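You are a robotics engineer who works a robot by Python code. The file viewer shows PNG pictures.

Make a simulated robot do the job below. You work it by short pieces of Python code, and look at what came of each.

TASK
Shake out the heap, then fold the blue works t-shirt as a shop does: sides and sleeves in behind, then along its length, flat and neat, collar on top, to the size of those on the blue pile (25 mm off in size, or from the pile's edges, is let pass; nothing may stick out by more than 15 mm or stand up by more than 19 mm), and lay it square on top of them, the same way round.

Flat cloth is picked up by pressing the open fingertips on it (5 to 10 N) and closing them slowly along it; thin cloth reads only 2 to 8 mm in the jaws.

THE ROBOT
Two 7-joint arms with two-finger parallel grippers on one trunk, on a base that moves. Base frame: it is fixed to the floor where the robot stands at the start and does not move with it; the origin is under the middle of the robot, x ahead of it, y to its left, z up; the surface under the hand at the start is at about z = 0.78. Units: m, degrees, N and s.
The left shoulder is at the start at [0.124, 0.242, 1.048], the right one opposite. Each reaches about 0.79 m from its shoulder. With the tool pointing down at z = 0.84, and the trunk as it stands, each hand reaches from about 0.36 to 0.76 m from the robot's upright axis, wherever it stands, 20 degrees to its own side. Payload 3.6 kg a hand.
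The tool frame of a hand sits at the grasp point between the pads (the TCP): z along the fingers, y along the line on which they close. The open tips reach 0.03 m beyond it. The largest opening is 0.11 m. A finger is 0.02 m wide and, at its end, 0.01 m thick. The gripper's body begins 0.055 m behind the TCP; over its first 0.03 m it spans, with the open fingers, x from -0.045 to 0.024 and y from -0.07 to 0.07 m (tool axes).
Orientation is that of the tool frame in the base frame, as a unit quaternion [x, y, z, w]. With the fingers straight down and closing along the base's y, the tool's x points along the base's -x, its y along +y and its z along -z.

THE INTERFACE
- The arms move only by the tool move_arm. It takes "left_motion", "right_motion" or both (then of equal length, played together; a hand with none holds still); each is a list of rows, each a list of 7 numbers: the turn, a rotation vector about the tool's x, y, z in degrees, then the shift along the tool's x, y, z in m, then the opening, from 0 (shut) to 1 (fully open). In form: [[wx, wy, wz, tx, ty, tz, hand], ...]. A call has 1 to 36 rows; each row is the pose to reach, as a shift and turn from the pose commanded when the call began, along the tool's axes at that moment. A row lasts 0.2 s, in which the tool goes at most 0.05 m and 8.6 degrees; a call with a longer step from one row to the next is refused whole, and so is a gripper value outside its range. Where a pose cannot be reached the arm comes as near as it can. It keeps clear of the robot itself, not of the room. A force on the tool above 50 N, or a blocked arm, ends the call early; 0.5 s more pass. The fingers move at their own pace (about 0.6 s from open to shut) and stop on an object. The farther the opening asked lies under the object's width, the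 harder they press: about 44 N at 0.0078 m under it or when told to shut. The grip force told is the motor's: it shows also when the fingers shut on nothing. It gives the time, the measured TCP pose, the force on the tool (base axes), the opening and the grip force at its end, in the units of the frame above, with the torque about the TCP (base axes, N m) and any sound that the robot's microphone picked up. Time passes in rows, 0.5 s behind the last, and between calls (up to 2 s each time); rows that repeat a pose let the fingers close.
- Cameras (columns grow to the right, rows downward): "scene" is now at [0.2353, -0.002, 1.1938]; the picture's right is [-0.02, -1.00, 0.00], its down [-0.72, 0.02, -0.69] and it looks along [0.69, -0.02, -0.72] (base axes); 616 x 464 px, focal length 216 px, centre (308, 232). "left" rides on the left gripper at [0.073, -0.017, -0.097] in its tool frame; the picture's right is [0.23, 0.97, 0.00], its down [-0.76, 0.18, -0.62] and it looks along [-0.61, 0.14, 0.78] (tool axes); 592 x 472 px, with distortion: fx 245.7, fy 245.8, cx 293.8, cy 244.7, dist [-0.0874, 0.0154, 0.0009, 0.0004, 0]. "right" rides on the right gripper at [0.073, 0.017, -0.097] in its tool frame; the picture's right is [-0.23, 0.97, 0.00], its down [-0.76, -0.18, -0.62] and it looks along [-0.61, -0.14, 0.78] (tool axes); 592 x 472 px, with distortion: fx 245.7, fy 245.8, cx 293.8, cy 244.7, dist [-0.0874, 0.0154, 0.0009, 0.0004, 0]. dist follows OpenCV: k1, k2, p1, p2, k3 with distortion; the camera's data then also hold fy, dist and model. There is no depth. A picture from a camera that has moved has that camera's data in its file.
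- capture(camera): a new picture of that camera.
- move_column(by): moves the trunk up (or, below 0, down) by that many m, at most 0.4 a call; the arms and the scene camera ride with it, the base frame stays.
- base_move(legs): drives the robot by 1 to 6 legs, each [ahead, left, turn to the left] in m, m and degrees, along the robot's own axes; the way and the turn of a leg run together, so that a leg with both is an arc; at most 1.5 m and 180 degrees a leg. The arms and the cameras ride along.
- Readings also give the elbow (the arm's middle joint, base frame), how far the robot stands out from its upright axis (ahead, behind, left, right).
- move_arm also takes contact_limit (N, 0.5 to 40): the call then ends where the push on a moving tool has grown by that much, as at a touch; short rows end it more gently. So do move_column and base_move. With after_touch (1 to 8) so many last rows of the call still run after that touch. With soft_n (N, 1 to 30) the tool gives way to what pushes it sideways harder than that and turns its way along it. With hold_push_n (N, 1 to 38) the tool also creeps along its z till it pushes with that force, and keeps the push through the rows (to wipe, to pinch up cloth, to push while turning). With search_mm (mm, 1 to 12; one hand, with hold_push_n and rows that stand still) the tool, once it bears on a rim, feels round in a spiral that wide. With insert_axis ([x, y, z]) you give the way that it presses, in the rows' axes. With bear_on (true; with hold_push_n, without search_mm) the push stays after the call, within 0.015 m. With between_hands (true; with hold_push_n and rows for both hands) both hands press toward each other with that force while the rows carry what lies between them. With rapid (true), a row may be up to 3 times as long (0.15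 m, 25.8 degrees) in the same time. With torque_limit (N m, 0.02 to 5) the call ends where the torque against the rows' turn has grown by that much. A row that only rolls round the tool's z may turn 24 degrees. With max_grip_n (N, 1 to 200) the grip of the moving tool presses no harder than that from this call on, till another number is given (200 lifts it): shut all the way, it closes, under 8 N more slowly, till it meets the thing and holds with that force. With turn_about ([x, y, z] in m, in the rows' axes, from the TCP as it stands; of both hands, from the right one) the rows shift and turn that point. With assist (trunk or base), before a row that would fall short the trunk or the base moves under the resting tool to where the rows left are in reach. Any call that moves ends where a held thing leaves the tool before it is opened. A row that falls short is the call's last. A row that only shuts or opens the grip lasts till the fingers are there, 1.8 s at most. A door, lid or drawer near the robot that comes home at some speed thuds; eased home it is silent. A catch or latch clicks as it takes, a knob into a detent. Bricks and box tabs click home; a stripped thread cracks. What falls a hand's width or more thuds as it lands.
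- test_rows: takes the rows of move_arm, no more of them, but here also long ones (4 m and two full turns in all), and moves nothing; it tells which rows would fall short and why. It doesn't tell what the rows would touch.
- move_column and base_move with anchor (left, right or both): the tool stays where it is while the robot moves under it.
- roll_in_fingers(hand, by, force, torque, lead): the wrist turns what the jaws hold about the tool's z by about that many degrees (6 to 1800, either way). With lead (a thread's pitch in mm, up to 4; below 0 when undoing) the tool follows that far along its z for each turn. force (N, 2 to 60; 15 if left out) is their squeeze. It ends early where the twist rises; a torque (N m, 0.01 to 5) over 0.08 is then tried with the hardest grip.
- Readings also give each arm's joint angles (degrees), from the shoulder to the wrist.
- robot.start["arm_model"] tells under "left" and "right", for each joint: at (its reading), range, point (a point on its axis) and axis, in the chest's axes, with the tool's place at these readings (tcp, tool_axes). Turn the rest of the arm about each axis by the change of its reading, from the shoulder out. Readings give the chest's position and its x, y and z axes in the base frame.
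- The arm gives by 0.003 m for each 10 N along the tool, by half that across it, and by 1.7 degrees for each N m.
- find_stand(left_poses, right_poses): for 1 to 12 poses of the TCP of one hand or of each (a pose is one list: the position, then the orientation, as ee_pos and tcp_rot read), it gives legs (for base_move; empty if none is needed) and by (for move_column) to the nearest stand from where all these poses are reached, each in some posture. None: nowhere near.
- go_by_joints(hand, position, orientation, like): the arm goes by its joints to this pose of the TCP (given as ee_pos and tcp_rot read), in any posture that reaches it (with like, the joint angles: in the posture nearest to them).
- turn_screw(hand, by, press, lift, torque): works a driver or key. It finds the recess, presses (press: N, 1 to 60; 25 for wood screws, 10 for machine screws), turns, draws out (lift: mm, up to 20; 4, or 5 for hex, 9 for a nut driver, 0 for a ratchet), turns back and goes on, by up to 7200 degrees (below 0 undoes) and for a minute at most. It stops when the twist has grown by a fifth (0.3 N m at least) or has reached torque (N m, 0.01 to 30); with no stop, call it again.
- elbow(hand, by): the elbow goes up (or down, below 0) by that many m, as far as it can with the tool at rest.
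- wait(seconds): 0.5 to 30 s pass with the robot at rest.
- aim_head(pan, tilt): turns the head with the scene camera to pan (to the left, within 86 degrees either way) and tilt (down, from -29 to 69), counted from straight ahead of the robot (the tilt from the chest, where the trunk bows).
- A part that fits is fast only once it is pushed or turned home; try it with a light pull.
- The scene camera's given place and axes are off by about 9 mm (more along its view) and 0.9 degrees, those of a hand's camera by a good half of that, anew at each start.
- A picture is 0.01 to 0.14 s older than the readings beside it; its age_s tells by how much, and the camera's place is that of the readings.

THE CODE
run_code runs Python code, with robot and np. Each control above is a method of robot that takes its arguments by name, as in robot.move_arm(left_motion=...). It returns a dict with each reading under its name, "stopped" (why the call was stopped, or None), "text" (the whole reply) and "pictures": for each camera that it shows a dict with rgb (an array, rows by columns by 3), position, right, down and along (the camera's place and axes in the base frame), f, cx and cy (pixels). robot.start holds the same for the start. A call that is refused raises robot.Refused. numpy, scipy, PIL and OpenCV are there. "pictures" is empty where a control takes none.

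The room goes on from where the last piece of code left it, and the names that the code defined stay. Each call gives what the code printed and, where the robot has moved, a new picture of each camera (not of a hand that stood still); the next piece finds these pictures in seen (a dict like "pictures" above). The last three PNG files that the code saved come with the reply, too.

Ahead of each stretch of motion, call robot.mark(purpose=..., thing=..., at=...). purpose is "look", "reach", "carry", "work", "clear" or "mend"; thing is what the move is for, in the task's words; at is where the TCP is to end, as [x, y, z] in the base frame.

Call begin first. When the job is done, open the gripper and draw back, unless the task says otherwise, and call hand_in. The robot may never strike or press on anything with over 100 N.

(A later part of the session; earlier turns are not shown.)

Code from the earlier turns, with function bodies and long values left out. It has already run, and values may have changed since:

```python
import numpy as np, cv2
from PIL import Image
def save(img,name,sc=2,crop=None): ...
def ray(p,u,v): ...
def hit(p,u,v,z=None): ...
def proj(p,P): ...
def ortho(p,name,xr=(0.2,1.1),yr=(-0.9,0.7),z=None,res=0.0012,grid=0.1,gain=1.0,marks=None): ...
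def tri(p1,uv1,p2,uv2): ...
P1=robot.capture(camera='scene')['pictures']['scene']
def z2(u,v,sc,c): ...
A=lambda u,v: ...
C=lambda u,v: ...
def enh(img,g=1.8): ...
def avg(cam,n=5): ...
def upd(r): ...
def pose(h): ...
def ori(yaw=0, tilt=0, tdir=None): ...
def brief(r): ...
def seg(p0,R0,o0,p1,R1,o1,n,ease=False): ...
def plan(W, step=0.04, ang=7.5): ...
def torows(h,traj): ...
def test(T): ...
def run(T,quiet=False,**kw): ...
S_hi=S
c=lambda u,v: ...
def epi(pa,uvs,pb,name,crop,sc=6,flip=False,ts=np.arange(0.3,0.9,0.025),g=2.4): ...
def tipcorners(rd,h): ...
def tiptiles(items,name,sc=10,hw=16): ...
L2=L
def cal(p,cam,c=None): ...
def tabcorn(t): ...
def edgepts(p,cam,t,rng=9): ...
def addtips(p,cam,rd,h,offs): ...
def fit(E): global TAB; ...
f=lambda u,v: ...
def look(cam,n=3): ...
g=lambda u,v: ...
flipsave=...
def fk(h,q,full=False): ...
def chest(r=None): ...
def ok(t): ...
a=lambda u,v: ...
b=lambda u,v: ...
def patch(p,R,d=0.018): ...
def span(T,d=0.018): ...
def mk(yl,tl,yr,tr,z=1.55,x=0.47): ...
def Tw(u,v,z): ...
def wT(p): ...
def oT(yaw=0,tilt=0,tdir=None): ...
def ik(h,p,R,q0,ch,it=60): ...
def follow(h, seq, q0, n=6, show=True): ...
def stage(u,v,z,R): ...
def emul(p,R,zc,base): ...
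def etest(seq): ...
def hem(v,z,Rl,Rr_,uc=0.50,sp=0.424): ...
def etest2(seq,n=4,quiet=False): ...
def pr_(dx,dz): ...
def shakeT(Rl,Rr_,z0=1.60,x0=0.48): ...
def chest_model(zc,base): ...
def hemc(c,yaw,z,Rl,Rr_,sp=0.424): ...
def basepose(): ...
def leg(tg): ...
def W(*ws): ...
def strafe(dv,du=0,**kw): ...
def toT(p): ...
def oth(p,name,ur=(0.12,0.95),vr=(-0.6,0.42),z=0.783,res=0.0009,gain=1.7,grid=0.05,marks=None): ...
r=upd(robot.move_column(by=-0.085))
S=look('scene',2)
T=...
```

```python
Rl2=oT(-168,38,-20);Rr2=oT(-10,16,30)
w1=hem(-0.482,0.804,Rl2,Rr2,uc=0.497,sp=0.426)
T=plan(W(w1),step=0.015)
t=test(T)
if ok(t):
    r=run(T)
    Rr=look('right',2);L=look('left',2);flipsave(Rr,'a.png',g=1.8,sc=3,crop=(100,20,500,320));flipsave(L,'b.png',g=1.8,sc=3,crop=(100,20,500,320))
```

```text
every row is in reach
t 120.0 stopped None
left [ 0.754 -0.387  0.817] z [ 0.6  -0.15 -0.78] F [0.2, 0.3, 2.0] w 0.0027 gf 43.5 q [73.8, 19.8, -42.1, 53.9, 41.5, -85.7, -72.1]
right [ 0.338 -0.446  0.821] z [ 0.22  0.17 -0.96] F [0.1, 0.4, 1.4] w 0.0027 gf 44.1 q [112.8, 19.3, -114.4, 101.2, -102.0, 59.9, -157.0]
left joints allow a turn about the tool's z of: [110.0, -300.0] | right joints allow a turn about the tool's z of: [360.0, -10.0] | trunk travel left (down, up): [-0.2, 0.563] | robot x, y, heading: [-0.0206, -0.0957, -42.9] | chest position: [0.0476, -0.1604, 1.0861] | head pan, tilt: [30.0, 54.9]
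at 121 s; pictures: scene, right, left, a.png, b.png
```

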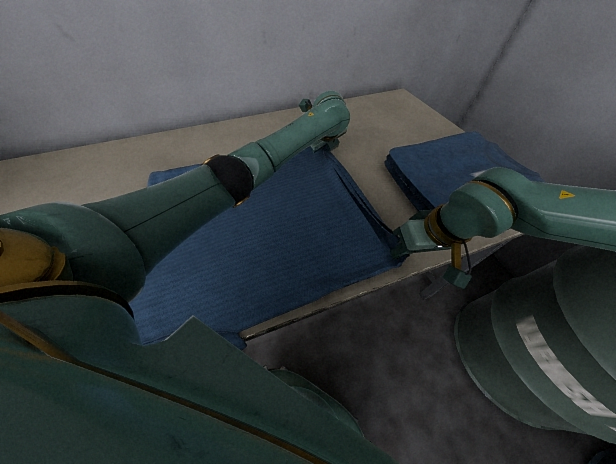

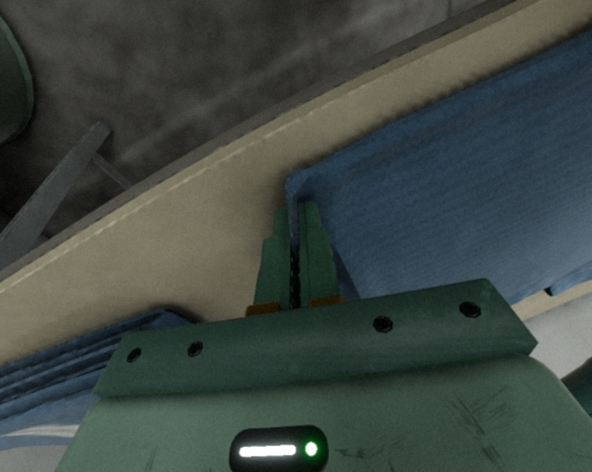

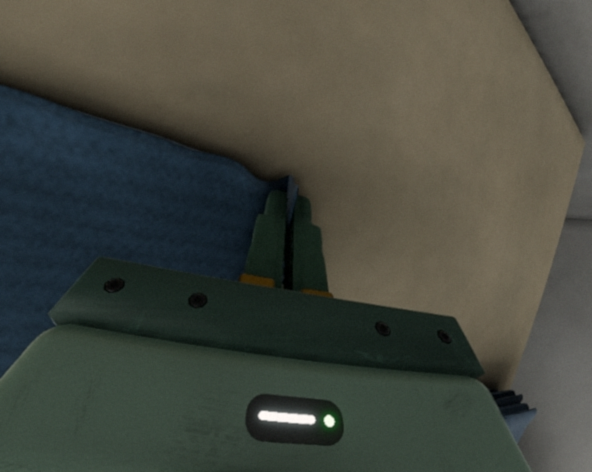

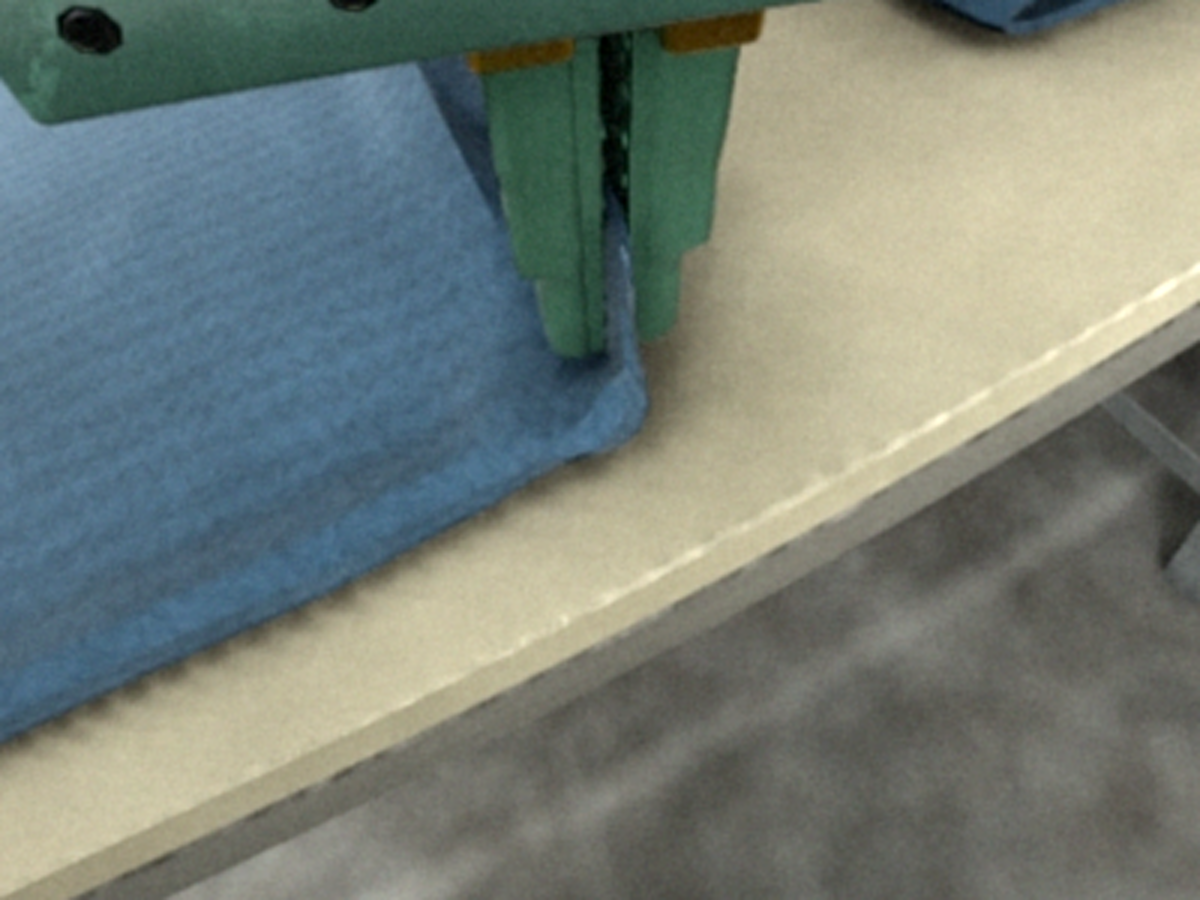

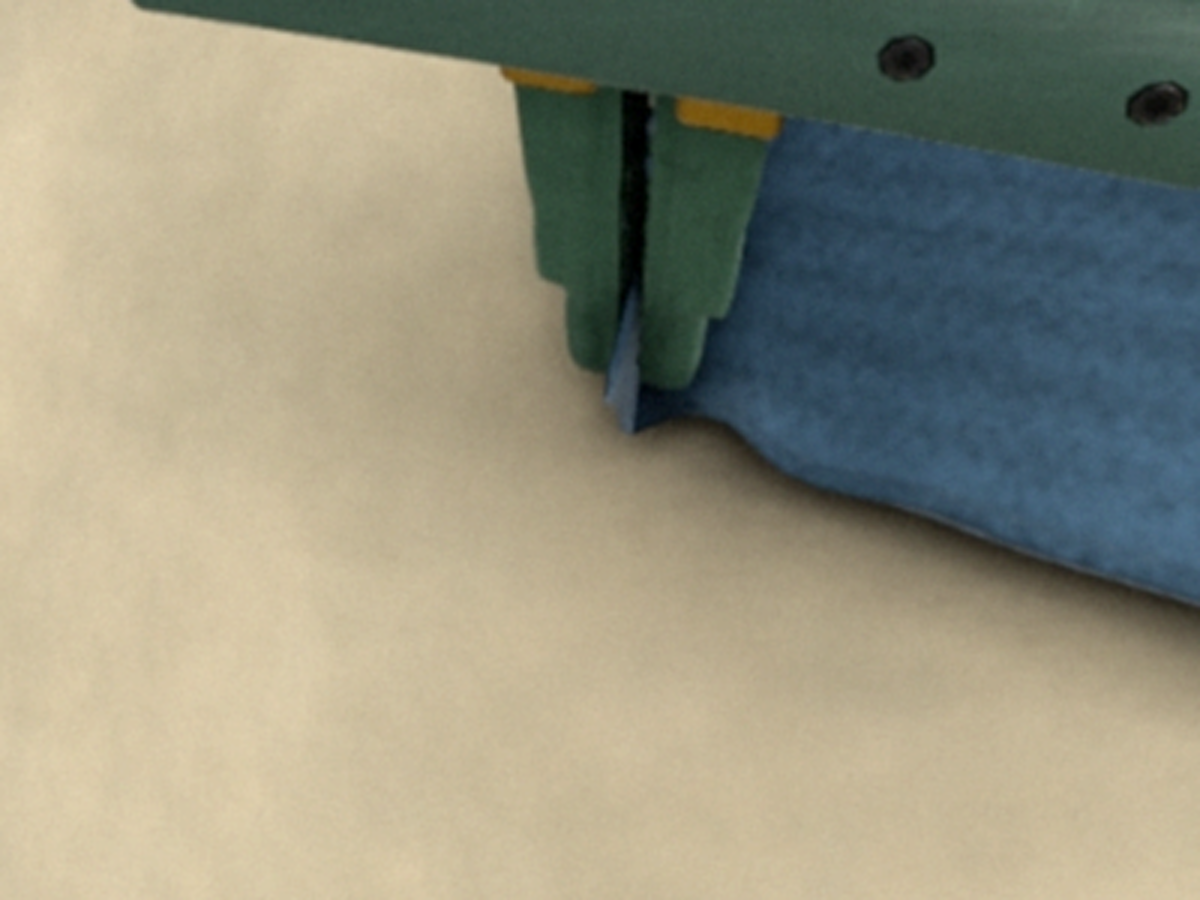

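```python
robot.mark(purpose="clear",thing="t-shirt's hem",at=Tw(0.33,-0.48,0.98).tolist())
pl,Rl=pose('left');pr,Rr_=pose('right')
d=lambda du,dv,dz:Tw(du,dv,dz)
T=plan({'left':[(pl+d(0,-0.016,0.005),None,0.3,2),(pl+d(-0.005,-0.032,0.014),None,0.36,2),(pl+d(-0.03,-0.02,0.09),None,0.4),(Tw(0.58,-0.25,1.02),oT(-95,20,-50),0.4),(Tw(0.46,-0.13,1.04),oT(-50,10),0.4)],
        'right':[(pr+d(0,-0.016,0.005),None,0.3,2),(pr+d(0,-0.032,0.014),None,0.36,2),(pr+d(0,-0.03,0.09),oT(-20,10,10),0.4),(Tw(0.16,-0.53,1.0),oT(-45,10),0.4),(Tw(0.05,-0.58,1.04),oT(-50,10),0.4)]})
t=test(T)
if ok(t):
    r=run(T)
    print(leg([-0.005,-0.17,0]))
```

```text
every row is in reach
t 127.2 stopped None
left [ 0.472 -0.074  1.042] z [ 0.13 -0.11 -0.99] F [0.2, 0.0, 0.0] w 0.0426 gf 0.1 q [111.0, 87.6, -59.5, 137.6, 163.7, -138.9, 106.5]
right [ 0.122 -0.57   1.04 ] z [ 0.13 -0.12 -0.98] F [0.0, 0.1, -0.5] w 0.0428 gf 0.1 q [152.6, 58.9, -113.9, 127.9, -102.4, 104.4, -148.7]
left joints allow a turn about the tool's z of: [280.0, -60.0] | right joints allow a turn about the tool's z of: [350.0, -20.0] | trunk travel left (down, up): [-0.2, 0.563] | robot x, y, heading: [-0.0206, -0.0958, -42.9] | chest position: [0.0475, -0.1604, 1.0862] | head pan, tilt: [30.0, 54.9]
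[0.05948450632846278, -0.060557006471856516, 50.06261372488492]
at 127 s; pictures: scene, right, left
```

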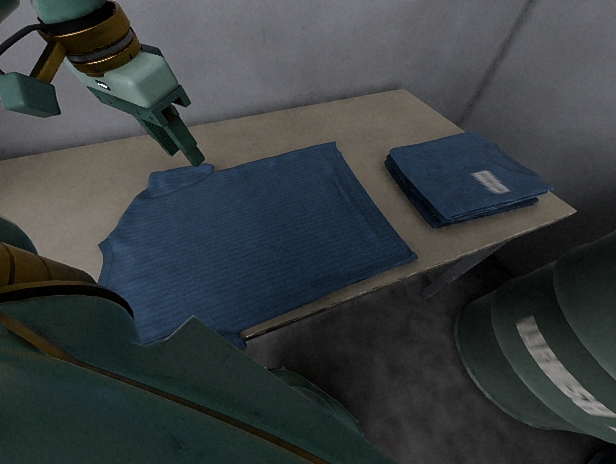

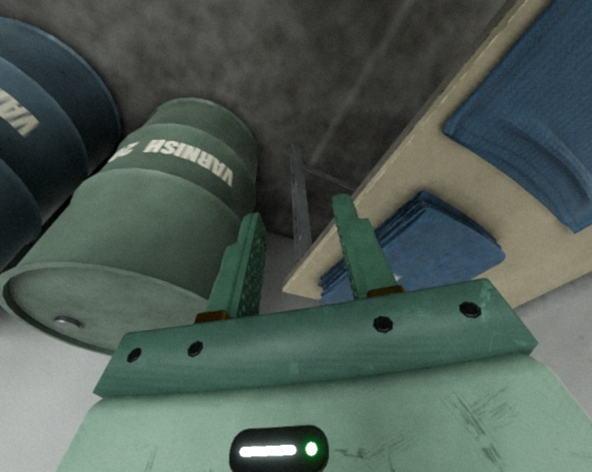

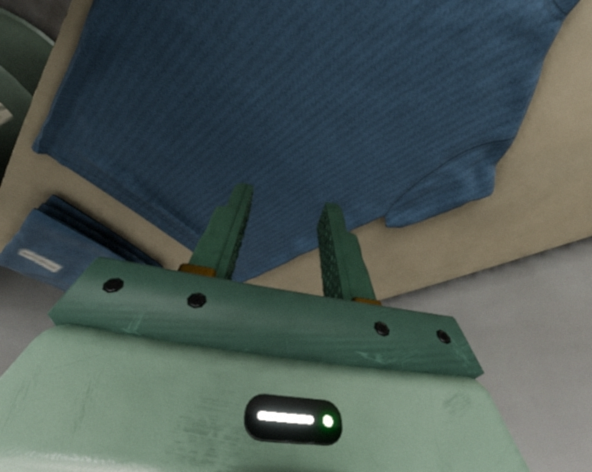

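```python
S=look('scene');SA=S
robot.mark(purpose="reach",thing="t-shirt's far sleeve and side",at=Tw(0.77,-0.02,0.82).tolist())
r=upd(robot.base_move(legs=[leg([-0.01,-0.18,0])]));brief(r);print(basepose())
upd(robot.aim_head(pan=0,tilt=50))
S=look('scene');L=look('left');Rr=look('right')
oth(S,'a.png',vr=(-0.7,0.3));oth(L,'b.png',vr=(-0.45,0.35),res=0.0008);oth(SA,'c.png',vr=(-1.1,0.3),res=0.001)
```

```text
t 129.9 stopped None
left [0.308 0.212 1.042] z [ 0.17  0.03 -0.99] F [0.1, 0.1, -0.1] w 0.0426 gf 0.0 q [111.0, 87.6, -59.5, 137.6, 163.7, -138.9, 106.5]
right [ 0.468 -0.373  1.04 ] z [ 0.17  0.02 -0.98] F [-0.1, 0.0, 0.0] w 0.0428 gf 0.1 q [152.6, 58.9, -113.9, 127.9, -102.3, 104.4, -148.7]
trunk travel left (down, up): [-0.2, 0.563] | robot x, y, heading: [0.016, -0.1823, 7.4] | chest position: [0.1043, -0.1703, 1.0865] | head pan, tilt: [30.0, 54.9]
[-0.00685509 -0.18287235  0.23738628]
at 131 s; pictures: scene, right, left, a.png, b.png, c.png
```

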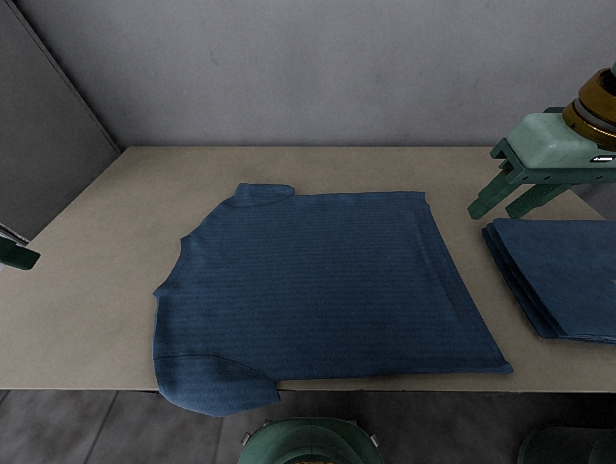

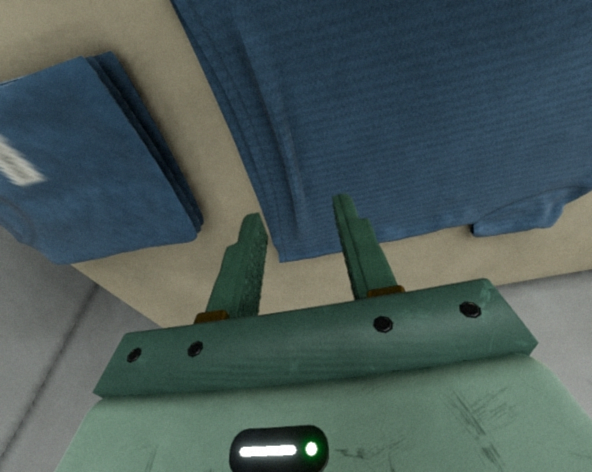

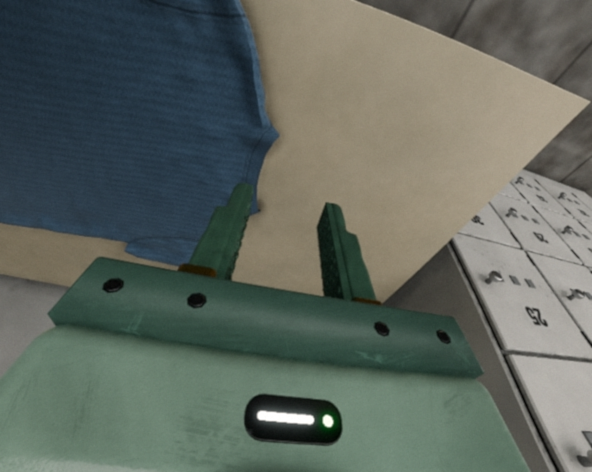

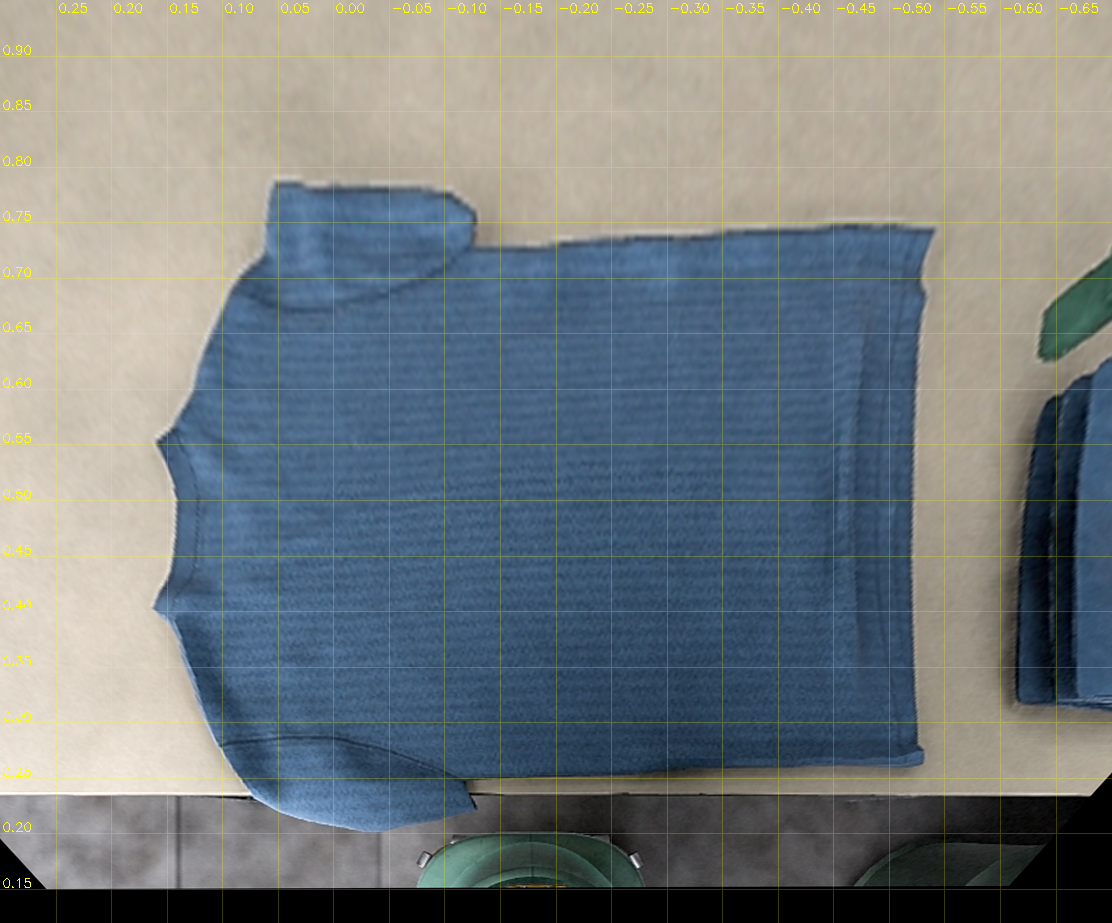

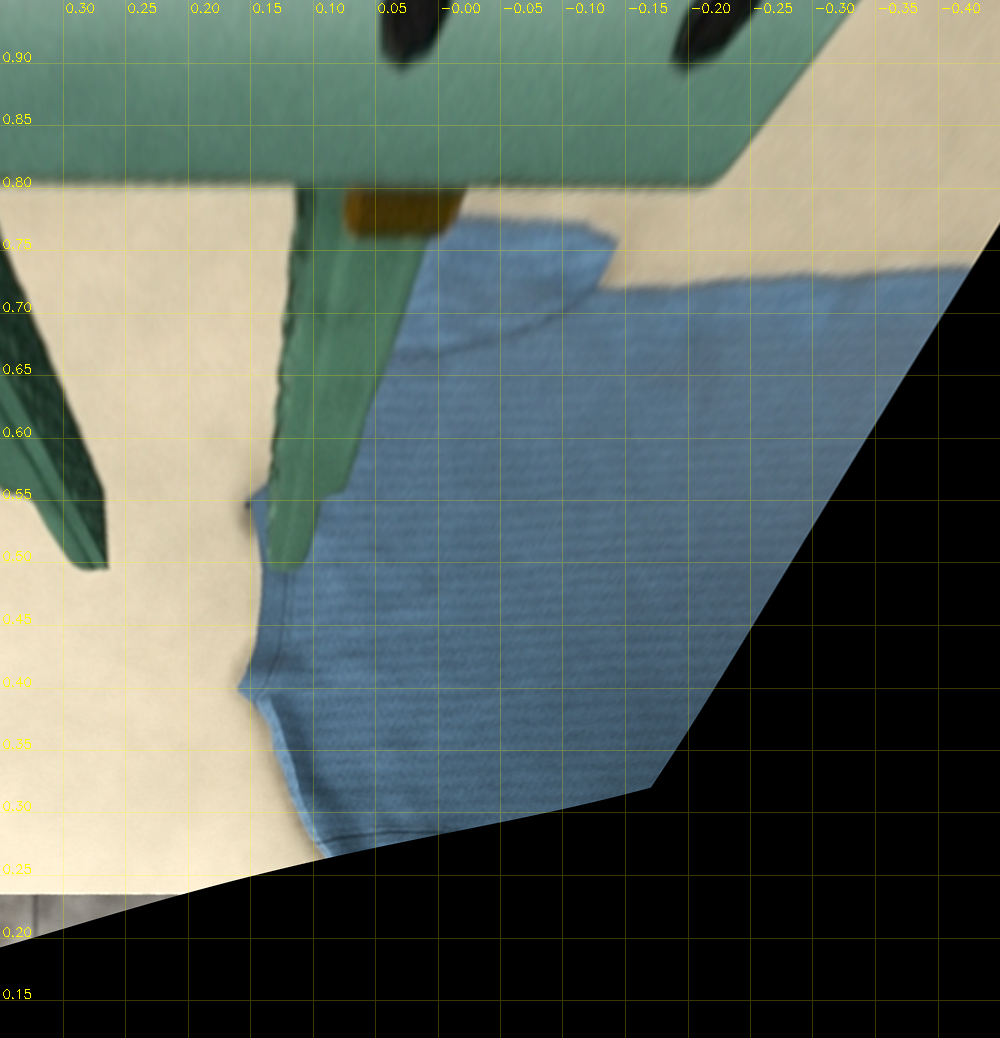

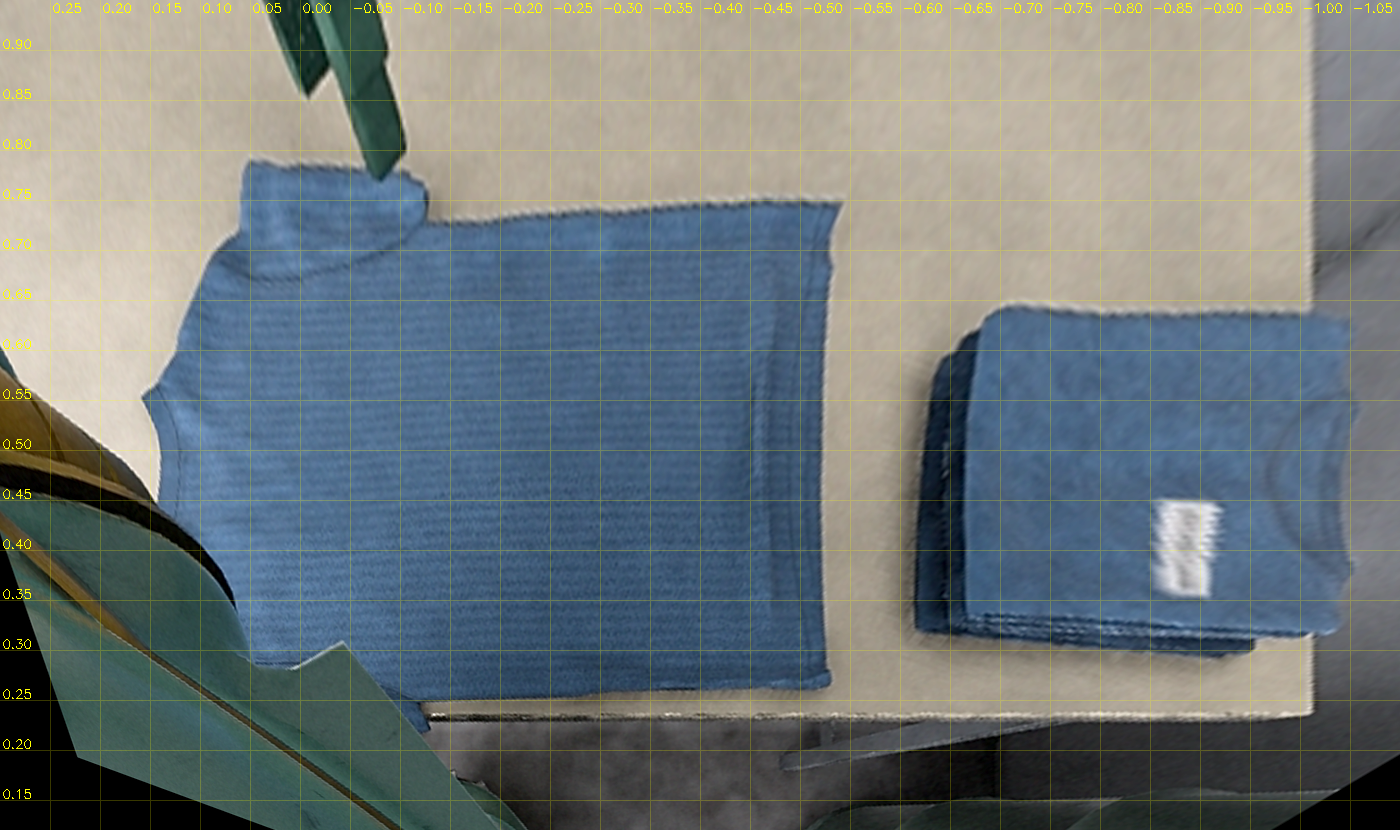

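```python
S=look('scene',8);Rr=look('right',6);L=look('left',6);SB=S
save(enh(S['rgb'],2.4),'a.png',9,crop=(200,165,330,235))
save(enh(S['rgb'],2.4),'b.png',7,crop=(135,330,305,430))
flipsave(Rr,'c.png',g=2.2,sc=3,crop=(150,0,592,290))
```

```text
at 131 s; pictures: a.png, b.png, c.png
```

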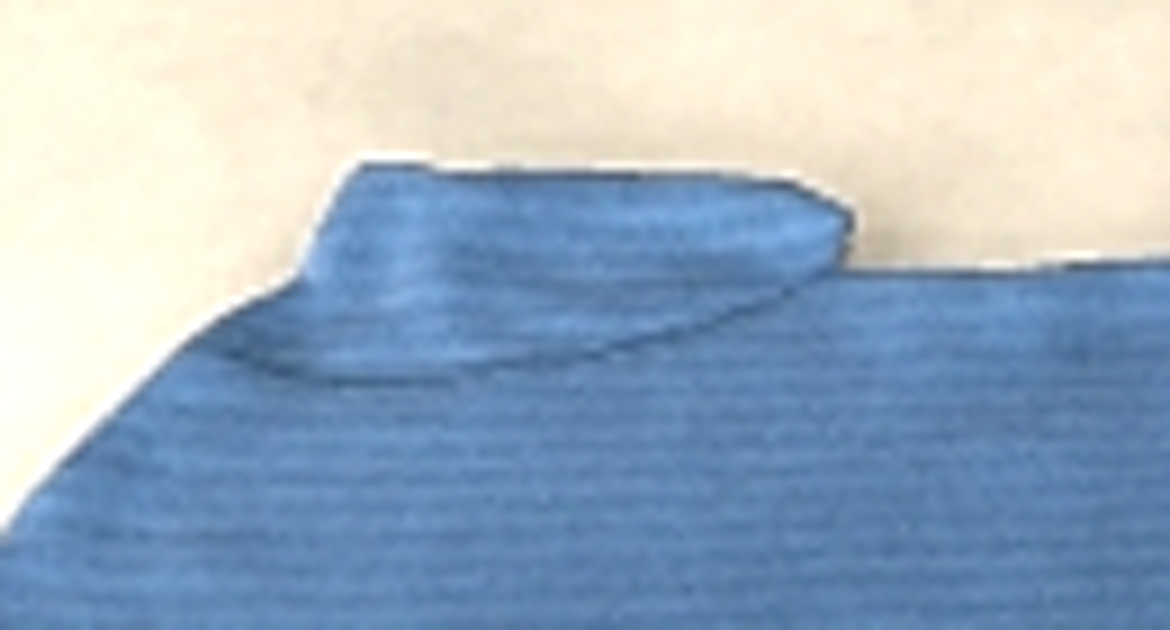

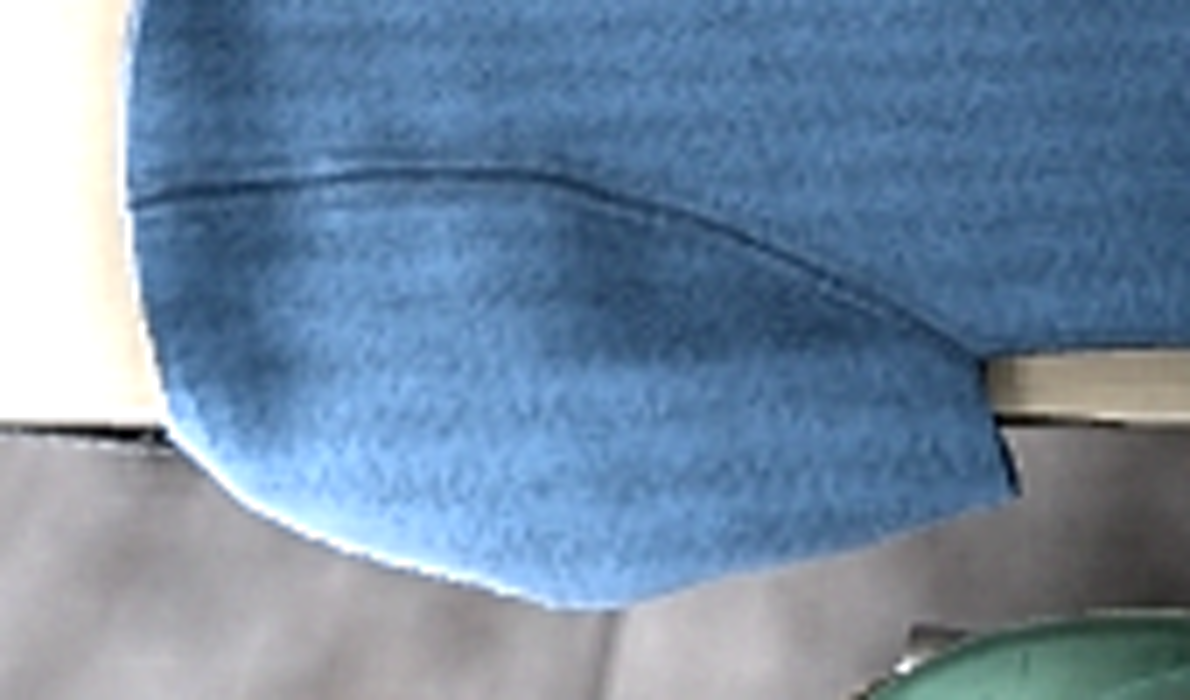

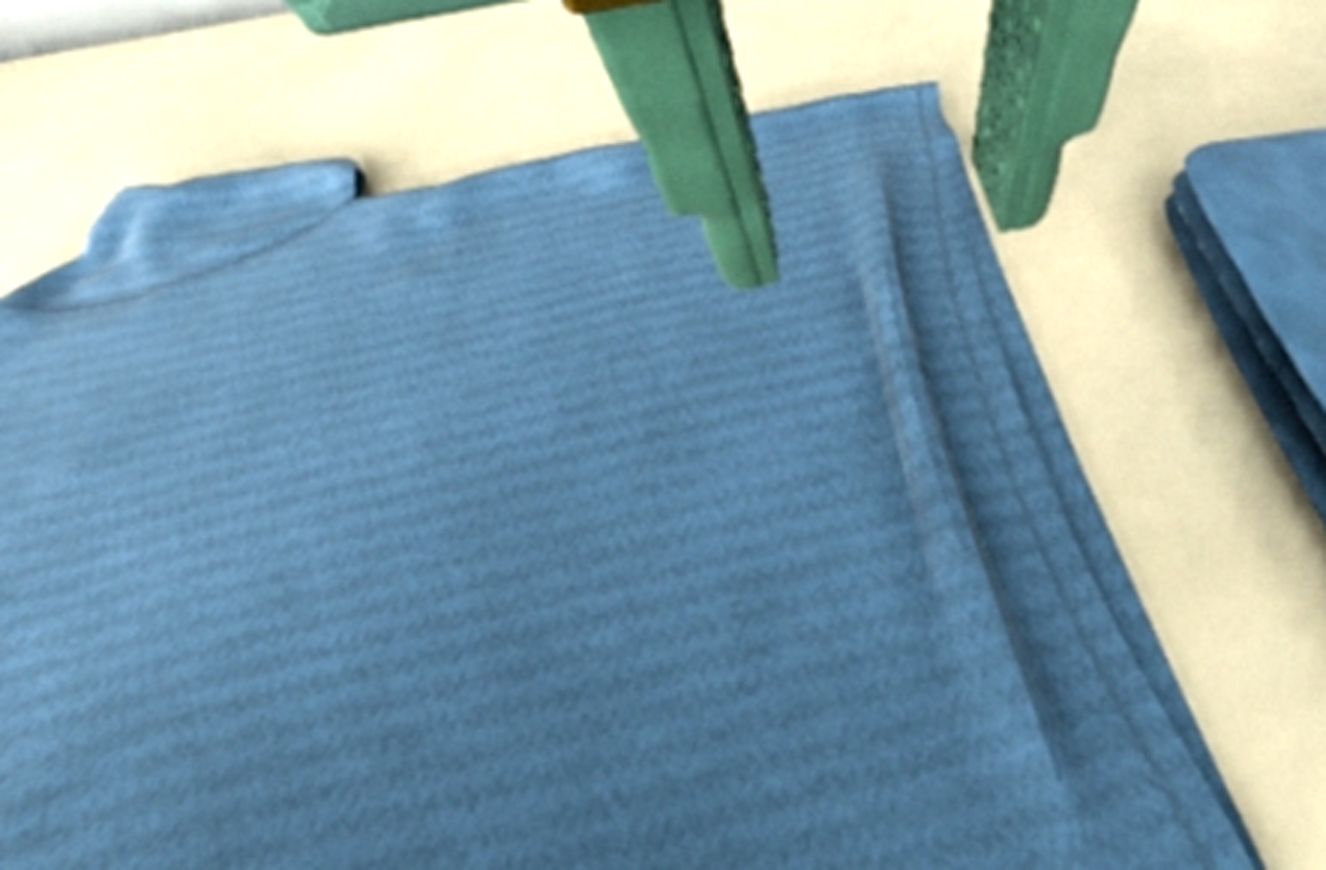

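```python
def labelc(p,box):
    im=p['rgb'][box[1]:box[3],box[0]:box[2]].astype(float);w=np.clip(im[...,0]/im[...,2].clip(1)-0.62,0,0.3)/0.3
    w=w*(w>0.3);yy,xx=np.mgrid[box[1]:box[3],box[0]:box[2]];return (w*xx).sum()/w.sum(),(w*yy).sum()/w.sum()
Sh=cal(S_hi,'scene');P1c=cal(P1,'scene');L2c=cal(L2,'left')
l1=labelc(Sh,(515,285,560,318));l2=labelc(P1c,(362,169,395,188));l3=labelc(SA,(466,166,515,198));l4=labelc(L2c,(120,87,160,104))
print(l1,l2,l3,l4)
for a_,b_ in[((Sh,l1),(P1c,l2)),((Sh,l1),(SA,l3)),((P1c,l2),(SA,l3)),((Sh,l1),(L2c,l4))]:
    P,e=tri(*a_,*b_);print(wT(P).round(4),round(e,4))
ims=[oth(p,None,ur=(0.25,0.68),vr=(-1.03,-0.55),z=0.825,res=0.0008) for p in(Sh,SA,SB,Rr)]
ims=[]
for p in(Sh,SA,SB,Rr):
    oth(p,'t.png',ur=(0.25,0.68),vr=(-1.03,-0.55),z=0.825,res=0.0008);ims.append(np.array(Image.open('t.png')))
Image.fromarray(np.vstack([np.hstack(ims[:2]),np.hstack(ims[2:])])).save('a.png')
import os;os.remove('t.png')
```

```text
(np.float64(536.8123078922639), np.float64(301.77221304368015)) (np.float64(378.0911217899423), np.float64(178.68263441551704)) (np.float64(490.2809340253405), np.float64(181.61687014931863)) (np.float64(136.2689777647667), np.float64(96.7791644792129))
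[ 0.3687 -0.8064  0.8341] 0.002
[ 0.3665 -0.7999  0.8387] 0.0017
[ 0.3693 -0.8049  0.835 ] 0.0002
[ 0.3638 -0.794   0.8443] 0.0003
at 131 s; pictures: a.png
```

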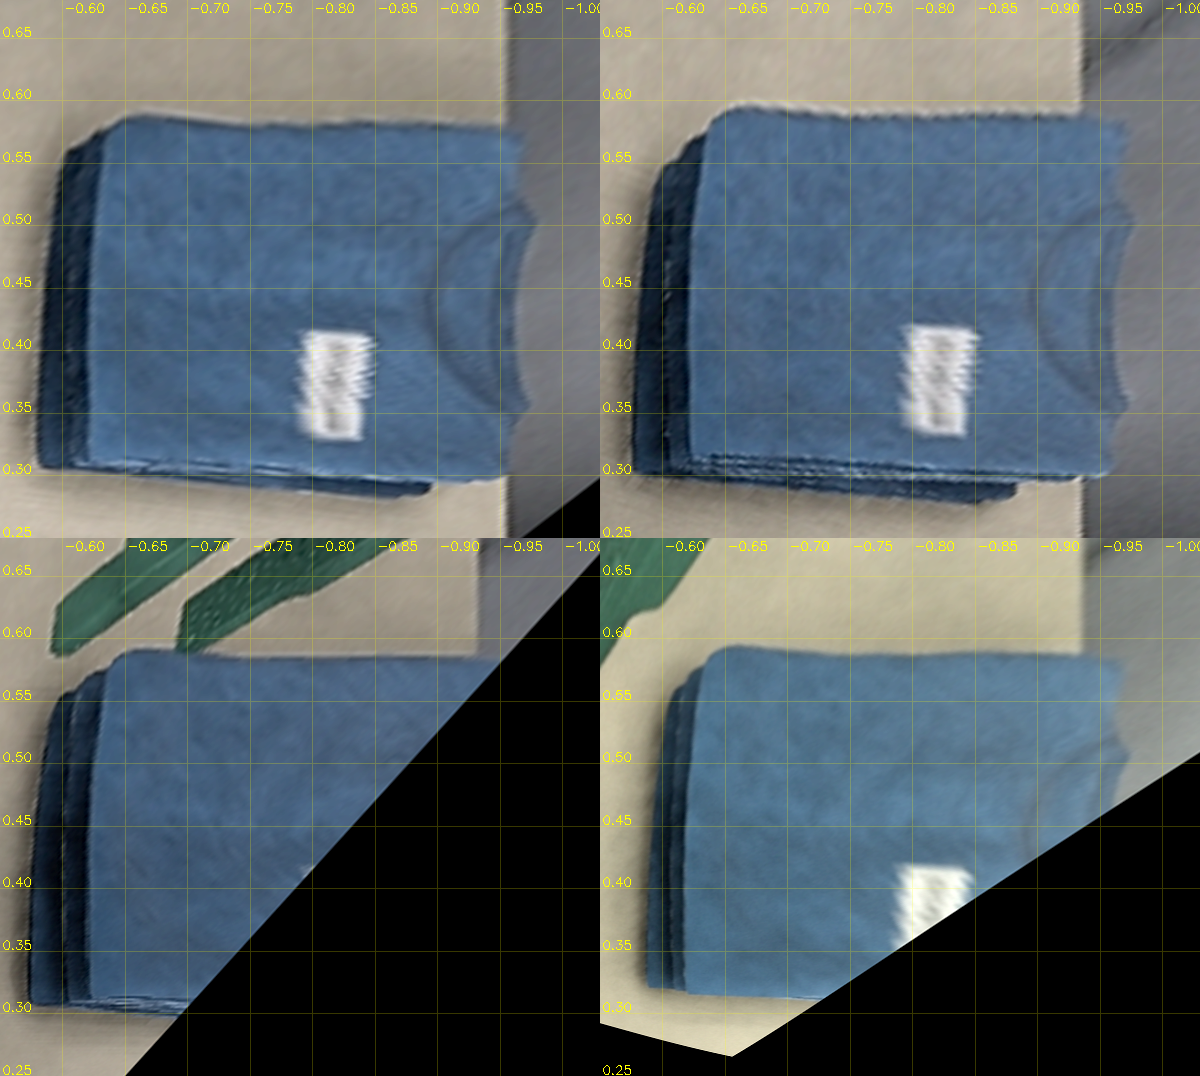

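```python
oth(Rr,'a.png',ur=(0.3,0.8),vr=(-0.6,-0.3),res=0.0005,gain=2.0)
def P7(p,R): return [*map(float,p),*map(float,R.as_quat())]
fs=robot.find_stand(left_poses=[P7(Tw(0.69,0.07,0.808),oT(-90))],right_poses=[P7(Tw(0.725,-0.51,0.808),oT(-90))]);print(fs['text'])
b=basepose()
for zc in(1.086,1.03,0.98):
  for bv in(-0.183,-0.23):
    print(zc,bv);etest2([(zc,(b[0],bv,0),{'left':(Tw(0.55,0.1,0.92),oT(-60)),'right':(Tw(0.52,-0.48,0.88),oT(-90))}),(zc,(b[0],bv,0),{'left':(Tw(0.69,0.07,0.808),oT(-90)),'right':(Tw(0.725,-0.51,0.808),oT(-90))}),
      (zc,(b[0],bv,0),{'left':(Tw(0.60,0.07,0.98),oT(-90,20,0)),'right':(Tw(0.64,-0.51,0.95),oT(-90,20,0))}),(zc,(b[0],bv,0),{'left':(Tw(0.52,0.07,0.82),oT(-90,35,0)),'right':(Tw(0.54,-0.51,0.82),oT(-90,35,0))})])
```

```text
legs: [[0.15, 0.0, 0.0]]
by: 0.1
1.086 -0.183
    right hand would fall short: row 8 (row 8: the arm is stretched; short by 0.026 m and 0.0 degrees; another posture of the arm reaches the last pose)
1.086 -0.23
    right hand would fall short: row 8 (row 8: the arm is stretched; short by 0.021 m and 0.0 degrees; another posture of the arm reaches the last pose)
1.03 -0.183
    right hand would fall short: row 8 (row 8: the arm is stretched; short by 0.004 m and 0.0 degrees; another posture of the arm reaches the last pose)
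1.03 -0.23
    every row is in reach
0.98 -0.183
    every row is in reach
0.98 -0.23
    every row is in reach
at 131 s; pictures: scene, a.png
```

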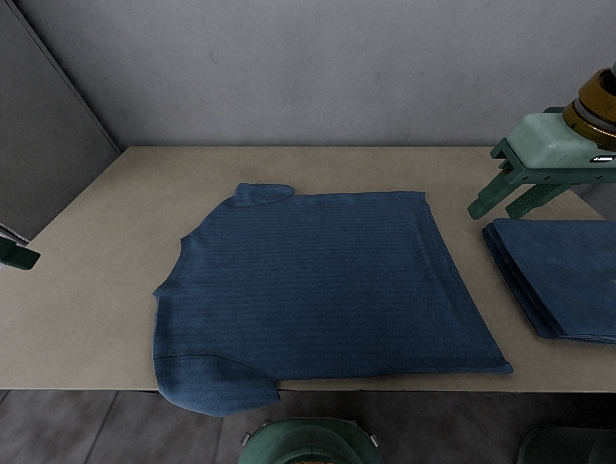

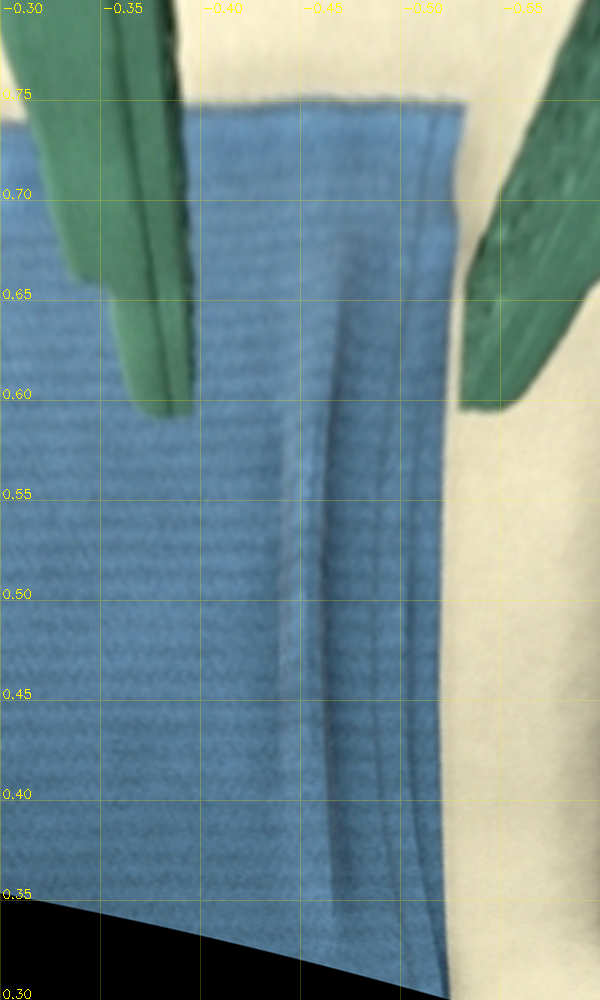

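```python
robot.mark(purpose="reach",thing="t-shirt: ridge by the hem, to smooth it",at=Tw(0.51,-0.41,0.813).tolist())
r=upd(robot.move_column(by=-0.10));brief(r);print(r['chest axes'])
T=plan({'left':[(Tw(0.50,0.14,0.93),oT(-60,5),0.4),(Tw(0.64,0.10,0.90),oT(-90,0),0.4),(None,None,0.4)],
        'right':[(Tw(0.48,-0.42,0.90),oT(-60,0),0.8),(Tw(0.51,-0.41,0.85),oT(-90),0.9),(Tw(0.51,-0.41,0.824),None,0.9,2)]})
t=test(T)
if ok(t):
    r=run(T)
    T=plan({'right':[(Tw(0.51,-0.41,0.802),None,None,22)]});r=run(T,contact_limit=2.0)
    print(wT(pose('right')[0]))
```

```text
t 133.1 stopped None
left [0.341 0.216 0.914] z [ 0.06  0.01 -1.  ] F [-0.1, -0.1, -0.1] w 0.0426 gf 0.2 q [114.3, 88.6, -60.8, 138.5, 164.6, -139.0, 106.6]
right [ 0.466 -0.373  0.942] z [ 0.18  0.02 -0.98] F [-0.2, -0.2, -0.3] w 0.0428 gf 0.1 q [139.7, 64.5, -84.4, 136.2, -112.3, 123.3, -149.2]
trunk travel left (down, up): [-0.1, 0.663] | robot x, y, heading: [0.016, -0.1822, 7.3] | chest position: [0.149, -0.1645, 0.9862] | head pan, tilt: [-0.1, 50.0] | the left hand was carried 0.032 m aside
[[0.9177, 0.1195, -0.3788], [-0.1292, 0.9916, -0.0001], [0.3756, 0.049, 0.9255]]
every row is in reach
t 137.3 stopped None
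left [0.624 0.178 0.899] z [-0.01 -0.   -1.  ] F [0.0, 0.1, 0.0] w 0.0426 gf 0.0 q [114.3, 39.0, -72.2, 75.4, 141.1, -140.3, -0.2]
right [ 0.558 -0.343  0.823] z [-0.01 -0.   -1.  ] F [-0.2, 0.1, 0.0] w 0.0998 gf 0.1 q [113.0, 53.0, -84.5, 116.5, -126.0, 117.3, -65.6]
left joints allow a turn about the tool's z of: [190.0, -210.0] | right joints allow a turn about the tool's z of: [260.0, -110.0] | trunk travel left (down, up): [-0.1, 0.664] | robot x, y, heading: [0.016, -0.1822, 7.3] | chest position: [0.1496, -0.1647, 0.9868] | head pan, tilt: [-0.1, 50.0]
t 140.0 stopped stopped in row 11 (right hand): the force on the tool changed by as much as was asked; the commanded pose now lies on the row's line, as far along as the tool got
left [0.624 0.178 0.899] z [-0.01 -0.   -1.  ] F [-0.3, 0.1, 0.0] w 0.0426 gf 0.1 q [114.2, 39.0, -72.2, 75.4, 141.1, -140.3, -0.2]
right [ 0.558 -0.343  0.815] z [-0.01 -0.   -1.  ] F [-0.2, 0.5, 0.9] w 0.0998 gf 0.1 q [112.0, 53.1, -84.8, 116.6, -126.5, 116.3, -65.0]
right joints allow a turn about the tool's z of: [260.0, -110.0] | trunk travel left (down, up): [-0.101, 0.663] | robot x, y, heading: [0.016, -0.1822, 7.3] | chest position: [0.1494, -0.1646, 0.9869] | head pan, tilt: [-0.1, 50.0] | stopped in row 11 (right hand): the force on the tool changed by as much as was asked; the commanded pose now lies on the row's line, as far along as the tool got
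[ 0.51069231 -0.40977386  0.8148    ]
at 140 s; pictures: scene, right, left
```

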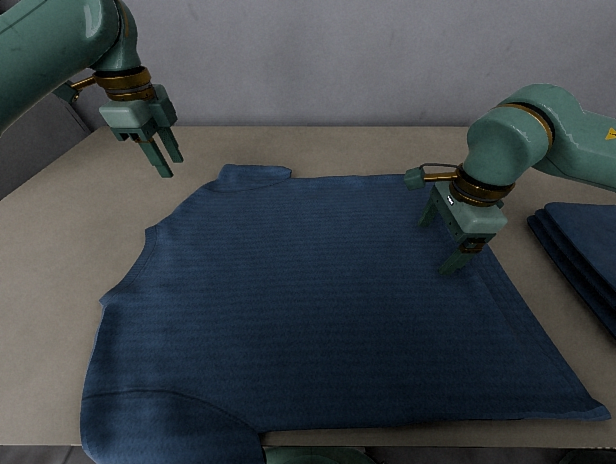

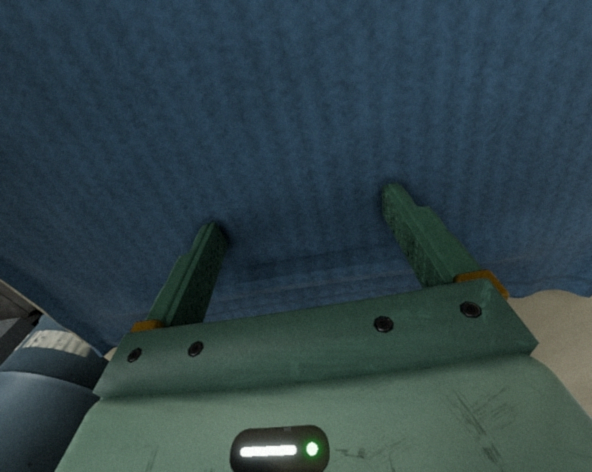

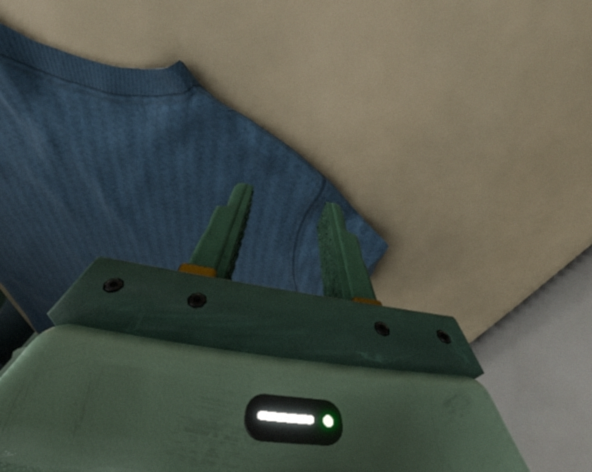

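```python
robot.mark(purpose="work",thing="t-shirt: smooth the ridge out over the hem",at=Tw(0.51,-0.535,0.8175).tolist())
T=plan({'right':[(Tw(0.51,-0.415,0.8172),oT(-90),None,1),(Tw(0.51,-0.535,0.8172),None,None,8)]});r=run(T,quiet=True)
robot.mark(purpose="reach",thing="t-shirt's far hem corner",at=Tw(0.725,-0.51,0.812).tolist())
T=plan({'right':[(Tw(0.54,-0.535,0.87),None,0.7),(Tw(0.70,-0.51,0.88),None,0.42)]});t=test(T)
if ok(t): r=run(T)
S=look('scene');L=look('left');Rr=look('right')
oth(S,'a.png',vr=(-0.7,0.3));oth(L,'b.png',ur=(0.5,0.85),vr=(-0.15,0.2),res=0.0004,z=0.787);oth(Rr,'c.png',ur=(0.5,0.85),vr=(-0.62,-0.35),res=0.0004,z=0.786)
```

```text
every row is in reach
t 144.4 stopped None
left [0.624 0.178 0.899] z [-0.01 -0.   -1.  ] F [0.1, -0.1, 0.2] w 0.0426 gf 0.2 q [114.3, 39.0, -72.2, 75.4, 141.1, -140.3, -0.2]
right [ 0.758 -0.419  0.88 ] z [-0.01  0.01 -1.  ] F [0.4, 0.3, -0.3] w 0.0458 gf 0.0 q [122.7, 33.3, -92.8, 50.4, -126.3, 121.3, -114.3]
right joints allow a turn about the tool's z of: [300.0, -60.0] | trunk travel left (down, up): [-0.101, 0.663] | robot x, y, heading: [0.016, -0.1822, 7.3] | chest position: [0.1496, -0.1648, 0.9868] | head pan, tilt: [-0.1, 50.0]
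at 144 s; pictures: scene, right, a.png, b.png, c.png
```

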